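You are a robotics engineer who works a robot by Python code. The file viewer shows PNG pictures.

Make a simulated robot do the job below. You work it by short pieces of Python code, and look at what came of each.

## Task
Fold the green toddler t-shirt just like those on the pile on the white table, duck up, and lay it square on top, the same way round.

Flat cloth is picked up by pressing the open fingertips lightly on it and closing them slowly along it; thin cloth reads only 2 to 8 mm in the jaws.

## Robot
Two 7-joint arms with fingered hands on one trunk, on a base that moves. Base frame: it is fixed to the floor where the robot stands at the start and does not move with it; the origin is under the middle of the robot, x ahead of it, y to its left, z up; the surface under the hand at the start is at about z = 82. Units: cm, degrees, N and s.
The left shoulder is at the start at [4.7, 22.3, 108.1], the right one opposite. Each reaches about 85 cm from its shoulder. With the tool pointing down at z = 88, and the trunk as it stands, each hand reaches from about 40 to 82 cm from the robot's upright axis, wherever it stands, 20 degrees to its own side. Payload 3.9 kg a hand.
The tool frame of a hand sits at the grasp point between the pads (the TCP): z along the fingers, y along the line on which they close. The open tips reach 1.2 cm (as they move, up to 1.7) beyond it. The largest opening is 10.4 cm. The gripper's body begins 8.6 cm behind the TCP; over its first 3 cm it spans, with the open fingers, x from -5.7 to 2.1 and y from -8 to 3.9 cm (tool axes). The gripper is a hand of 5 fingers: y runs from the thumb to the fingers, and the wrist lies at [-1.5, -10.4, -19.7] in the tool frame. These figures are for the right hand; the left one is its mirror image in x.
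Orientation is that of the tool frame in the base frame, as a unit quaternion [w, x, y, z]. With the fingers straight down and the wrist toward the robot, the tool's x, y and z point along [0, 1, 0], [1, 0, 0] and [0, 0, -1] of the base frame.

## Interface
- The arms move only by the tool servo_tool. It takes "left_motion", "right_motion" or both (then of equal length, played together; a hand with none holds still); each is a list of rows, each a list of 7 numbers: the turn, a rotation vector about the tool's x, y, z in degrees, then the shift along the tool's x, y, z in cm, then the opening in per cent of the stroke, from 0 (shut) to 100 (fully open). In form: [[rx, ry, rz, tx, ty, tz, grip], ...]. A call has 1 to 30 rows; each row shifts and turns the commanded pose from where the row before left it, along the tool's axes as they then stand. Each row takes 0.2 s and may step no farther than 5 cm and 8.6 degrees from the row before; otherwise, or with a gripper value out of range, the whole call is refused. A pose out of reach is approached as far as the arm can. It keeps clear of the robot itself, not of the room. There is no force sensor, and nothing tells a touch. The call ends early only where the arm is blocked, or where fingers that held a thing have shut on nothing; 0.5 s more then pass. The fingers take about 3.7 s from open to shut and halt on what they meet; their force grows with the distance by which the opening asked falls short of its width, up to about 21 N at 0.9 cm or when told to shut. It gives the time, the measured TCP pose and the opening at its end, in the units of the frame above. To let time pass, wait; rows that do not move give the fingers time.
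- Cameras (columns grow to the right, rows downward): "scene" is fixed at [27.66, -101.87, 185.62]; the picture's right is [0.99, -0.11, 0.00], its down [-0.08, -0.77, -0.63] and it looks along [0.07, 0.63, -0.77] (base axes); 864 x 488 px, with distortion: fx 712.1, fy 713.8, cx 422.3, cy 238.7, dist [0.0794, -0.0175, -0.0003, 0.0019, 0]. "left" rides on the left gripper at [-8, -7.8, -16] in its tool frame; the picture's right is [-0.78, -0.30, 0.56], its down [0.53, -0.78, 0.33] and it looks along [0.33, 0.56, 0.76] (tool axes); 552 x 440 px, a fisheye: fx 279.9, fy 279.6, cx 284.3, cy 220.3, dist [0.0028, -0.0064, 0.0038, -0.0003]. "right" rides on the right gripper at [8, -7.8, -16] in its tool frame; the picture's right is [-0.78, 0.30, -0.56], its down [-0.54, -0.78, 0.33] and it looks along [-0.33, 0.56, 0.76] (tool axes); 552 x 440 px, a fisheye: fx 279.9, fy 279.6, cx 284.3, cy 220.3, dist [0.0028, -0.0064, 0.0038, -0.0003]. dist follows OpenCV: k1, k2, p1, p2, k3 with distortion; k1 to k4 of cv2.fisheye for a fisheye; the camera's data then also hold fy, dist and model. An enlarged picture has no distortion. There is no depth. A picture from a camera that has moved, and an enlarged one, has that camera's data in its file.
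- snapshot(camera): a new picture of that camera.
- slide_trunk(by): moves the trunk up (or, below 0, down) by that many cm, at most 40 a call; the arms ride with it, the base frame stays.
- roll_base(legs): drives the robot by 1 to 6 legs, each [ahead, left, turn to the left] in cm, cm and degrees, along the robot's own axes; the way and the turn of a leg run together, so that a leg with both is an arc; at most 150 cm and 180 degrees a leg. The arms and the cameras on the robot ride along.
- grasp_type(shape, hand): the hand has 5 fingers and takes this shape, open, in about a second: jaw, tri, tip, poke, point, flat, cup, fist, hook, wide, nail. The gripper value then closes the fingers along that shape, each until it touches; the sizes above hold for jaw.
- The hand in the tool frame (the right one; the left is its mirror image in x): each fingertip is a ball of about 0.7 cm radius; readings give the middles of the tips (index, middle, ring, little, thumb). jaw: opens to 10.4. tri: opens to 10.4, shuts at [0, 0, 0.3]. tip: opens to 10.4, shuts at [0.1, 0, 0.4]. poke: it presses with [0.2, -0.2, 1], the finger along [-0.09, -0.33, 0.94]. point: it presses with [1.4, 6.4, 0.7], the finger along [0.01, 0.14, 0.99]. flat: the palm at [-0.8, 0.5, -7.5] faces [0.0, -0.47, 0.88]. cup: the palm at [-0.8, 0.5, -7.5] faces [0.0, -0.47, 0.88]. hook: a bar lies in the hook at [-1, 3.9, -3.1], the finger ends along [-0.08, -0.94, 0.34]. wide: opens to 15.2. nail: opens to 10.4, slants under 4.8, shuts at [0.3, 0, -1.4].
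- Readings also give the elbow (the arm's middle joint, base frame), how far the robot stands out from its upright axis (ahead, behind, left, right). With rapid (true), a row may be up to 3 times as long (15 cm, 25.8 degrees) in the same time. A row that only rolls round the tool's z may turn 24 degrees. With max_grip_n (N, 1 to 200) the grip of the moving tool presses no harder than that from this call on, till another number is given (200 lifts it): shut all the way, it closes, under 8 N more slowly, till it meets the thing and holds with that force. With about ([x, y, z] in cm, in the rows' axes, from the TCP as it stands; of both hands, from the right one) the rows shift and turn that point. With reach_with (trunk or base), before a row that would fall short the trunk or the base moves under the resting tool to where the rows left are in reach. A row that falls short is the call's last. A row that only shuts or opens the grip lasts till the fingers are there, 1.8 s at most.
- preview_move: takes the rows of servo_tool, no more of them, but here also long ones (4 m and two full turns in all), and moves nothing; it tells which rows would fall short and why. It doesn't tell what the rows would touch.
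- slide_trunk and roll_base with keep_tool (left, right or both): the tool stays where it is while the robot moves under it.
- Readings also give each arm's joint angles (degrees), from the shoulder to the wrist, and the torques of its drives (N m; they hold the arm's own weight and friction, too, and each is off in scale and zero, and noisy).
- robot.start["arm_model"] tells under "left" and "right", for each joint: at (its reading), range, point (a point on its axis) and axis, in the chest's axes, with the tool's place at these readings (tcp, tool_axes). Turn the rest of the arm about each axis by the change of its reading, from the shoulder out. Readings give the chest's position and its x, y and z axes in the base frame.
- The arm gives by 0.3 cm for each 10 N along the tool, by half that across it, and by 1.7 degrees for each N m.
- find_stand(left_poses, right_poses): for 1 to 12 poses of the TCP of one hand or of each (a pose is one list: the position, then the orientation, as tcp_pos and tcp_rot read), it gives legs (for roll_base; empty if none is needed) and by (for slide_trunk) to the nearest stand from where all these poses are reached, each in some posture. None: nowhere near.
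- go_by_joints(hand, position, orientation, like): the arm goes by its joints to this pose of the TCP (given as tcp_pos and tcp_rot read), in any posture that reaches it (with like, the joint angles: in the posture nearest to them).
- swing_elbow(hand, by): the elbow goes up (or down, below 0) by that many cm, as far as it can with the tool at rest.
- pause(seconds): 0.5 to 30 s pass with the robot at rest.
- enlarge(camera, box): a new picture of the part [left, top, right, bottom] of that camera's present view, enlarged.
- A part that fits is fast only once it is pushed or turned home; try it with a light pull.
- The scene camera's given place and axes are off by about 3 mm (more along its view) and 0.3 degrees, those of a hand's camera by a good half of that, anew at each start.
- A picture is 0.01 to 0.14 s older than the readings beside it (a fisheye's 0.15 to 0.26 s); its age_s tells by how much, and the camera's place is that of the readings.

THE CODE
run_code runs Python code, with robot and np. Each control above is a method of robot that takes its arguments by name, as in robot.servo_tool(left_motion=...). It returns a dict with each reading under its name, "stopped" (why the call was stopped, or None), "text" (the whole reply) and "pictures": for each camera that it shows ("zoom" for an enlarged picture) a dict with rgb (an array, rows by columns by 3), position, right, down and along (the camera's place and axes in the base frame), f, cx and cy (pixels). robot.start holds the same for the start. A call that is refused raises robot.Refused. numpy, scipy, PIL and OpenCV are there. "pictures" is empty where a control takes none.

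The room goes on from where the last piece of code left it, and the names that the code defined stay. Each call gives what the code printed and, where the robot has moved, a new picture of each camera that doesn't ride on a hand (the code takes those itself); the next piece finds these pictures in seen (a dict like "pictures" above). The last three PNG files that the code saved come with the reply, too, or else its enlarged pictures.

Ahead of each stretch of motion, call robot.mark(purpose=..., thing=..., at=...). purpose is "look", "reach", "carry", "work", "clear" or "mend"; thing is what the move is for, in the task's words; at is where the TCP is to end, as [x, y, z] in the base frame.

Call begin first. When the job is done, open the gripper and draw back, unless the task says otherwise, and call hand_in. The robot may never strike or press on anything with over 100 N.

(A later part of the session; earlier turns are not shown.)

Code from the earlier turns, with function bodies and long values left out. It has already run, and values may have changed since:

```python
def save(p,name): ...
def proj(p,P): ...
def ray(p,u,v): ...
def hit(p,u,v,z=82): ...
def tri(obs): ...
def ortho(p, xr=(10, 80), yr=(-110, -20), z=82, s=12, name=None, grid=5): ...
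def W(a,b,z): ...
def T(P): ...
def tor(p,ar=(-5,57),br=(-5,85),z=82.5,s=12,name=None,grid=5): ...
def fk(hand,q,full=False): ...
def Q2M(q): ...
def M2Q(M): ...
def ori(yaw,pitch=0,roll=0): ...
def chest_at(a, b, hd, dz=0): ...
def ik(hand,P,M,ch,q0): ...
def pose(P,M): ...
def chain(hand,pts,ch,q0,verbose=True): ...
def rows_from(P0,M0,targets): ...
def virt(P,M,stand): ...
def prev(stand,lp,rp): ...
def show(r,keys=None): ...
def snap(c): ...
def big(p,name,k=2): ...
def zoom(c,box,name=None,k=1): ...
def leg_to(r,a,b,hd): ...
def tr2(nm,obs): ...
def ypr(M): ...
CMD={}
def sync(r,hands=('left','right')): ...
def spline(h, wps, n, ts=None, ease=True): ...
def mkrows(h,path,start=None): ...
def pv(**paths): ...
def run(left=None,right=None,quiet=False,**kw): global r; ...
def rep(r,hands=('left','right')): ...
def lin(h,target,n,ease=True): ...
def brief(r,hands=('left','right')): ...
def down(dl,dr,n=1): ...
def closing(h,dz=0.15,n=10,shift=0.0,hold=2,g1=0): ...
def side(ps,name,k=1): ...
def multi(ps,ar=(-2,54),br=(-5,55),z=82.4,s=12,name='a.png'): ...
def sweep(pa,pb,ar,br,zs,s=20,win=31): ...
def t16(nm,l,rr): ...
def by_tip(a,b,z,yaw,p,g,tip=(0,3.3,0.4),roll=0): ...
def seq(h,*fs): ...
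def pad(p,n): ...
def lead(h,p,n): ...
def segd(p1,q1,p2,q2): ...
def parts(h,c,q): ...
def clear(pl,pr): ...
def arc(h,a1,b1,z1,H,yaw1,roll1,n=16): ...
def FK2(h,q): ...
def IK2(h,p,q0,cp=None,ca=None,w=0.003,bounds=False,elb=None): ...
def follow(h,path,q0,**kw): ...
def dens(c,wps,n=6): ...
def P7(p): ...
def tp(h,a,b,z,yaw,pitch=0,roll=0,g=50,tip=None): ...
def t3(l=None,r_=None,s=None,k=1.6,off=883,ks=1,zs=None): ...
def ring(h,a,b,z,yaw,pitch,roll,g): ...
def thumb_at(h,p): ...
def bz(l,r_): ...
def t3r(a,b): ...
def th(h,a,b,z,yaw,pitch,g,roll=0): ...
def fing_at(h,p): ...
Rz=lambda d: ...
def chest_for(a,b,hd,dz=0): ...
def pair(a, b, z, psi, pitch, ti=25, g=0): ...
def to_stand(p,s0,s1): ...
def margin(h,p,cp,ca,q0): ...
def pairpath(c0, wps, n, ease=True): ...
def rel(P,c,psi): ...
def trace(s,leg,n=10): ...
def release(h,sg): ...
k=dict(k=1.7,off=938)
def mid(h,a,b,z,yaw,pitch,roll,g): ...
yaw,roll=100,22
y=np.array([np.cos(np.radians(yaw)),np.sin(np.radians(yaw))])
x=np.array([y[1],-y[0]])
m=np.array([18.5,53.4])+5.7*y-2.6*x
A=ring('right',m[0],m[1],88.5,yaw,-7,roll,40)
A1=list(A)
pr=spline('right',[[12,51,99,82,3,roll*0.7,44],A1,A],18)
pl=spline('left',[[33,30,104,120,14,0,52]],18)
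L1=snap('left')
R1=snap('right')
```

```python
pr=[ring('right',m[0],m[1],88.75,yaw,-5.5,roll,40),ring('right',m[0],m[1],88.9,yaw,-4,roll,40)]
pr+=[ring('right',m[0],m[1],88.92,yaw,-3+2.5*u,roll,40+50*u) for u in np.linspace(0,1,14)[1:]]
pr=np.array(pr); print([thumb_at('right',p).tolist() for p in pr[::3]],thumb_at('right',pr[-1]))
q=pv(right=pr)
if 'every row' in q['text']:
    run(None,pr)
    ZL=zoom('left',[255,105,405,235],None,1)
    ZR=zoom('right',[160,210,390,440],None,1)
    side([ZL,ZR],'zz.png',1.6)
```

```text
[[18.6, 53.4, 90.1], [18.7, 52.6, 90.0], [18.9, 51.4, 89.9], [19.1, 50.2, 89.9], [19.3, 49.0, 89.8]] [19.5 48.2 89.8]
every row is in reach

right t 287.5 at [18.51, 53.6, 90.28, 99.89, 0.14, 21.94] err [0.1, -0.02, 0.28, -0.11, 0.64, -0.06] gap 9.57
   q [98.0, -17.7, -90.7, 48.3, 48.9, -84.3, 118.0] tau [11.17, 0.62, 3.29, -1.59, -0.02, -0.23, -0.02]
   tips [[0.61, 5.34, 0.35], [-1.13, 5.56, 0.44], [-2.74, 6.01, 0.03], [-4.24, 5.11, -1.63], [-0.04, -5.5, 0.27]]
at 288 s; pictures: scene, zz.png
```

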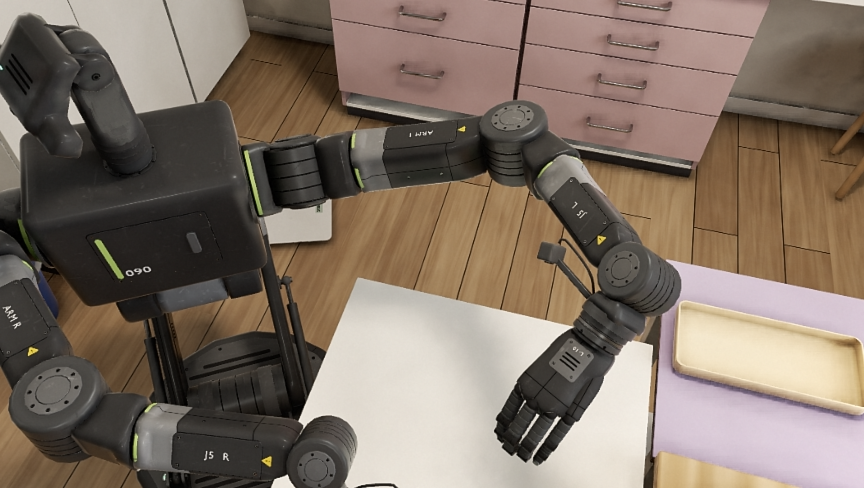

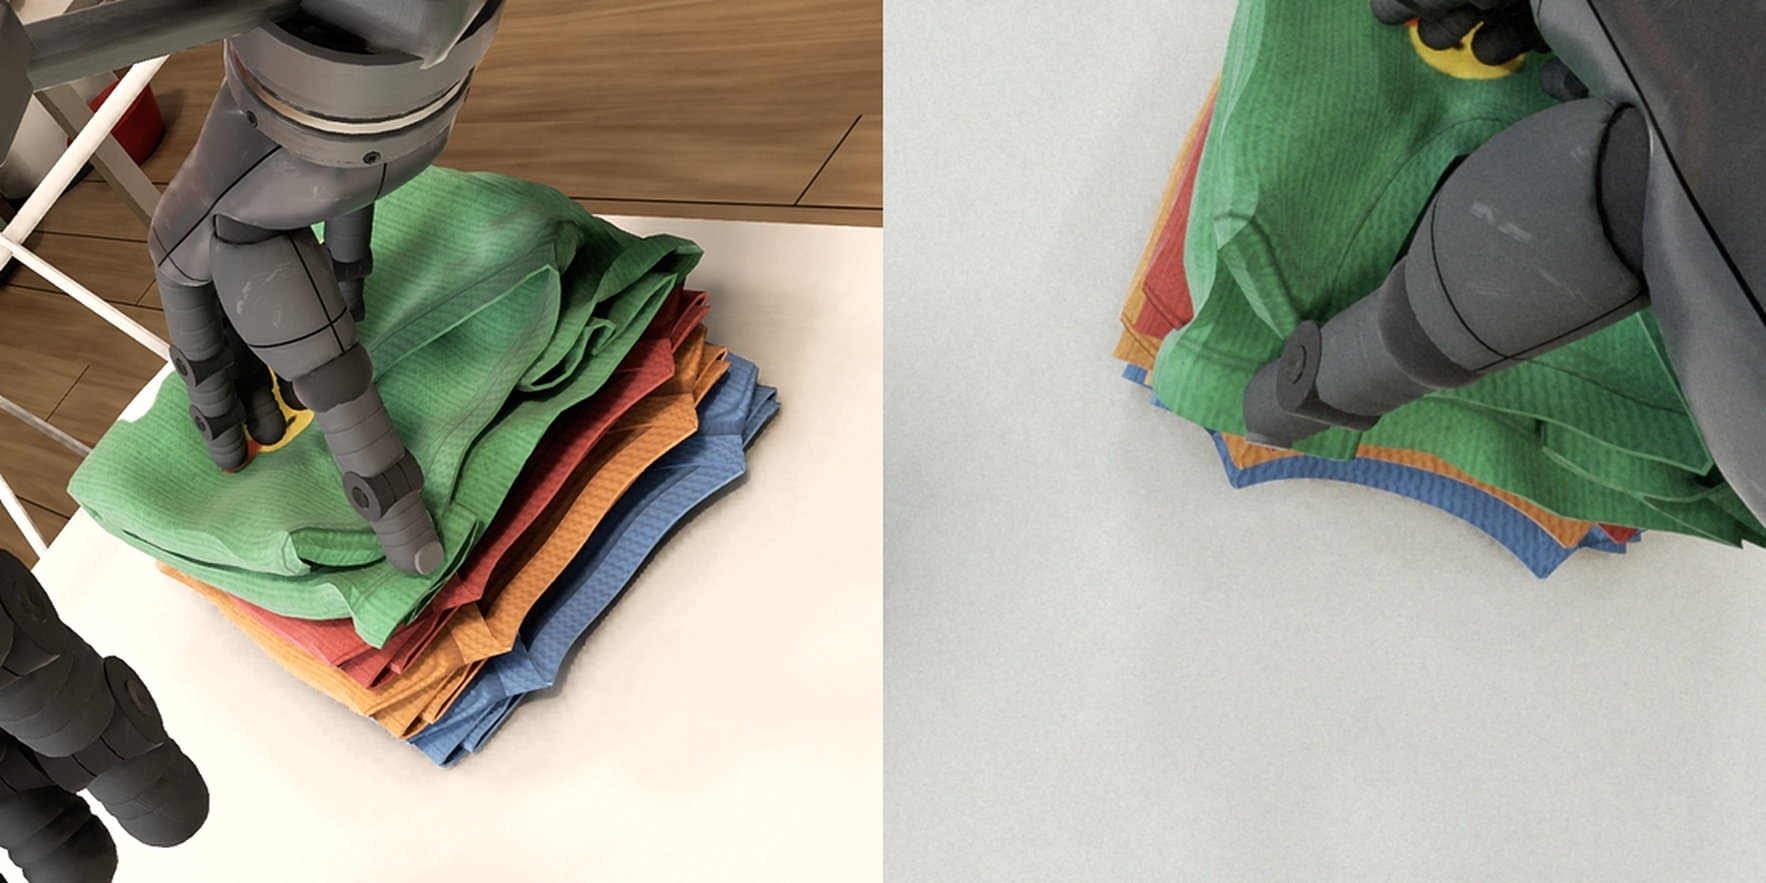

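```python
c=CMD['right'].copy(); c[2]+=4
pr=spline('right',[c,[13,50,101,85,6,16,88],[5,46,106,64,10,4,88]],16)
q=pv(right=pr); clear(np.array([CMD['left']]*len(pr)),pr)
if 'every row' in q['text']:
    robot.mark(purpose="clear",thing="folded green t-shirt on the pile",at=[float(v) for v in W(5,46,106)])
    run(None,pr)
    L1=snap('left');R1=snap('right')
    side([L1,R1],'hands.png',1.5)
    ZL=zoom('left',[260,105,400,235],None,1)
    def px(p,P):
        return proj(p,P)
    print(proj(R1,W(14,56,88)))
```

```text
every row is in reach

min clearance (np.float64(13.0), 0, 'fing', 'cam') end (np.float64(24.1), 15, 'palm', 'cam')
right t 291.2 at [5.03, 46.0, 105.97, 64.06, 9.82, 3.96] err [0.03, 0.0, -0.03, 0.06, -0.18, -0.04] gap 9.11
   q [119.8, 4.7, -85.4, 95.4, 65.7, -95.9, 95.6] tau [12.78, 1.36, 6.92, -3.13, -1.01, -0.02, -0.01]
   tips [[0.57, 5.3, 0.45], [-1.14, 5.27, 0.43], [-2.87, 5.4, 0.06], [-4.33, 5.17, -1.63], [-0.06, -5.39, 0.32]]
(array(211.), array(231.1))
at 291 s; pictures: scene, hands.png
```

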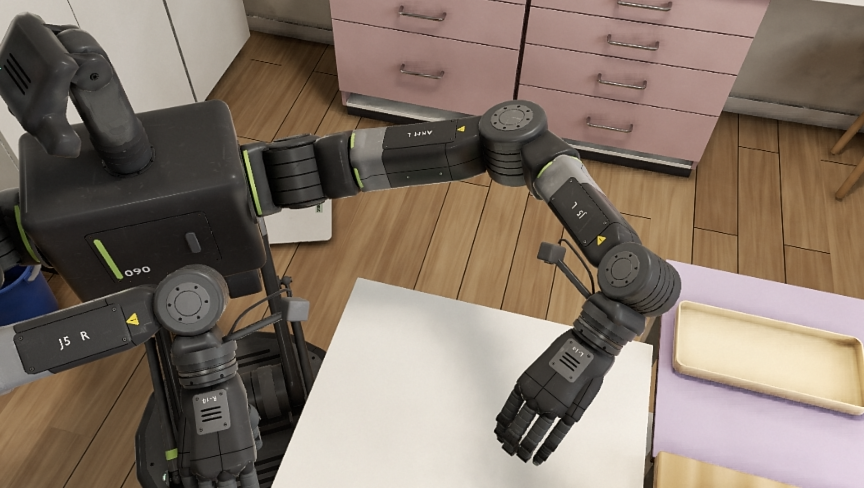

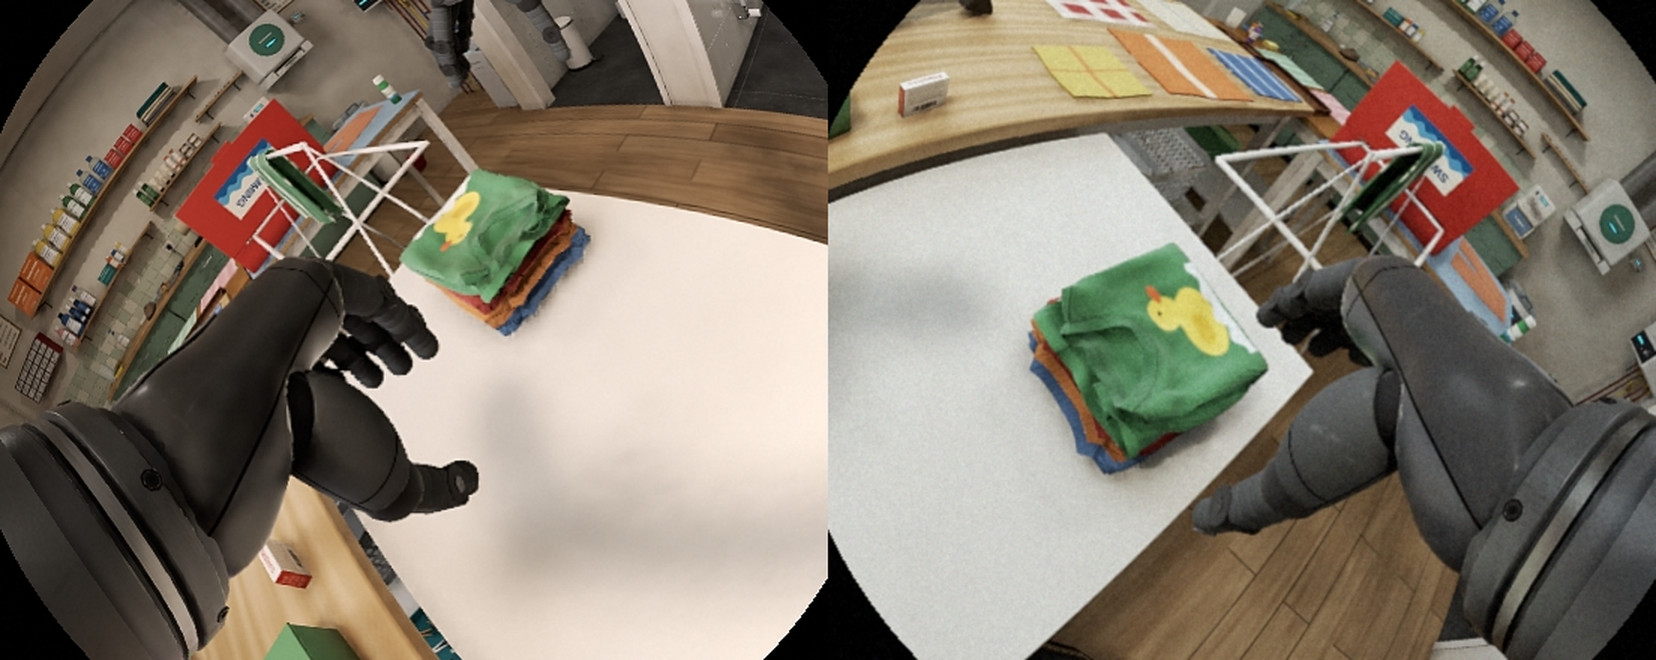

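```python
ZR=zoom('right',[120,145,305,330],None,1)
side([ZL,ZR],'zz.png',1.7)
multi([ZR,ZL],ar=(-2,32),br=(40,74),s=24,z=89.5,name='top.png')
```

```text
at 291 s; pictures: zz.png, top.png
```

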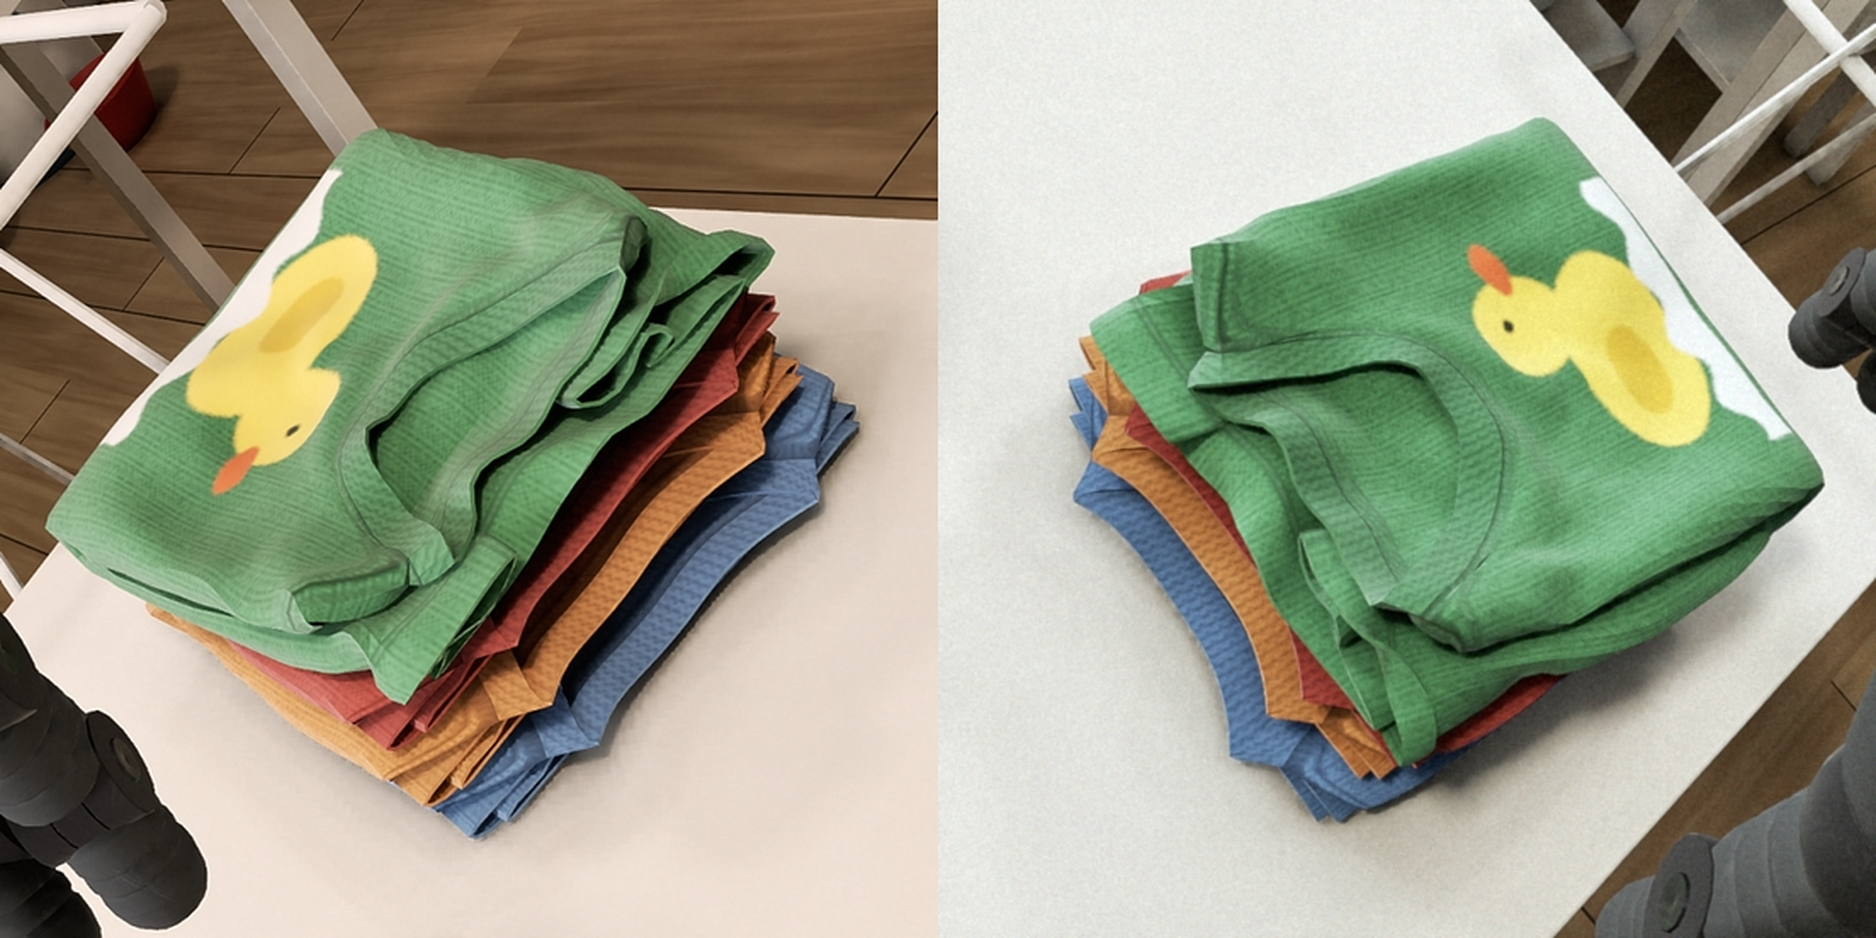

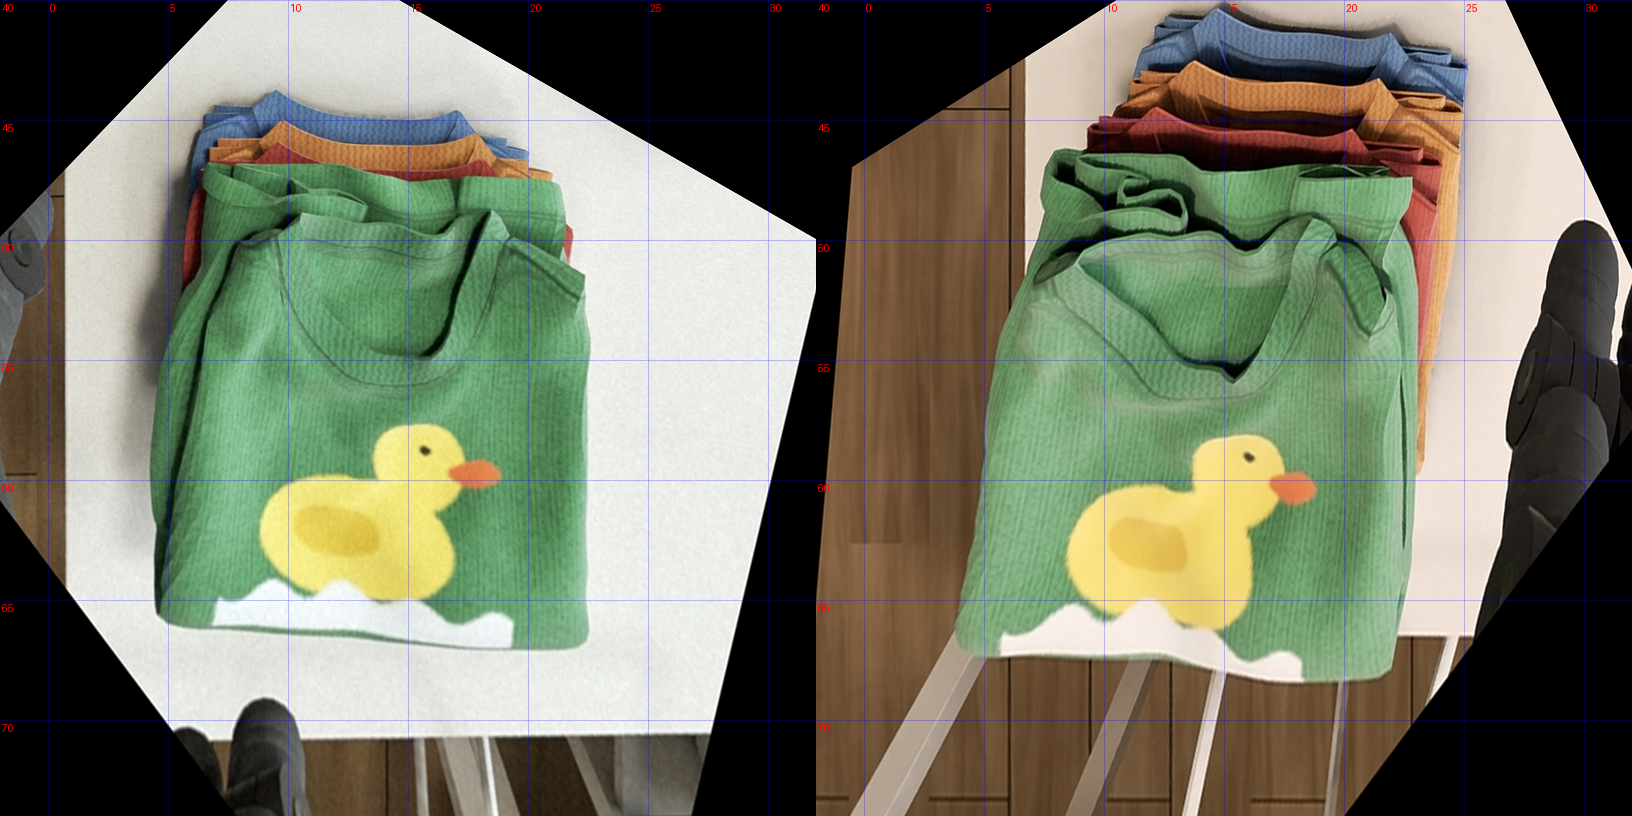

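```python
for nm,l,r_ in [('eye',(292,431),(1508,326)),('Rtip',(622,268),(1372,605)),('Ltip',(452,565),(1190,385)),('Lhem',(405,703),(1091,328)),('Rhem',(774,253),(1400,764)),
                ('foldL',(50,525),(1545,119)),('foldR',(375,130),(1824,480)),('waveL',(106,444),(1598,177)),('waveR',(333,168),(1788,434)),
                ('redRtip',(738,390),(1303,700)),('redLtip',(517,647),(1124,435)),('blRtip',(819,500),(1229,757)),('blLtip',(598,745),(1073,498))]:
    print(nm,t3(l,r_,**k))
```

```text
eye (array([15.9, 59.2, 89.2]), array([0.2, 0.2]))
Rtip (array([10.4, 48.1, 91.5]), array([0.2, 0.2]))
Ltip (array([18.7, 49. , 89.3]), array([0.2, 0.2]))
Lhem (array([22.1, 48.7, 87.9]), array([0.3, 0.3]))
Rhem (array([ 6.8, 47.5, 88.1]), array([0.2, 0.2]))
foldL (array([22. , 66. , 90.2]), array([0.1, 0.1]))
foldR (array([ 4.7, 64.9, 90.3]), array([0., 0.]))
waveL (array([18.8, 65.7, 90.7]), array([0.1, 0.1]))
waveR (array([ 6.9, 64.5, 90.8]), array([0.1, 0.1]))
redRtip (array([ 9.9, 47.3, 86.4]), array([0.2, 0.2]))
redLtip (array([19.2, 47.9, 86.7]), array([0.2, 0.2]))
blRtip (array([10.2, 46.2, 82.3]), array([0.2, 0.2]))
blLtip (array([19.5, 47.2, 82.7]), array([0.2, 0.2]))
at 291 s; pictures: none, as the robot has not moved
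```

Request:
hand_in()

```text
Handed in.
```

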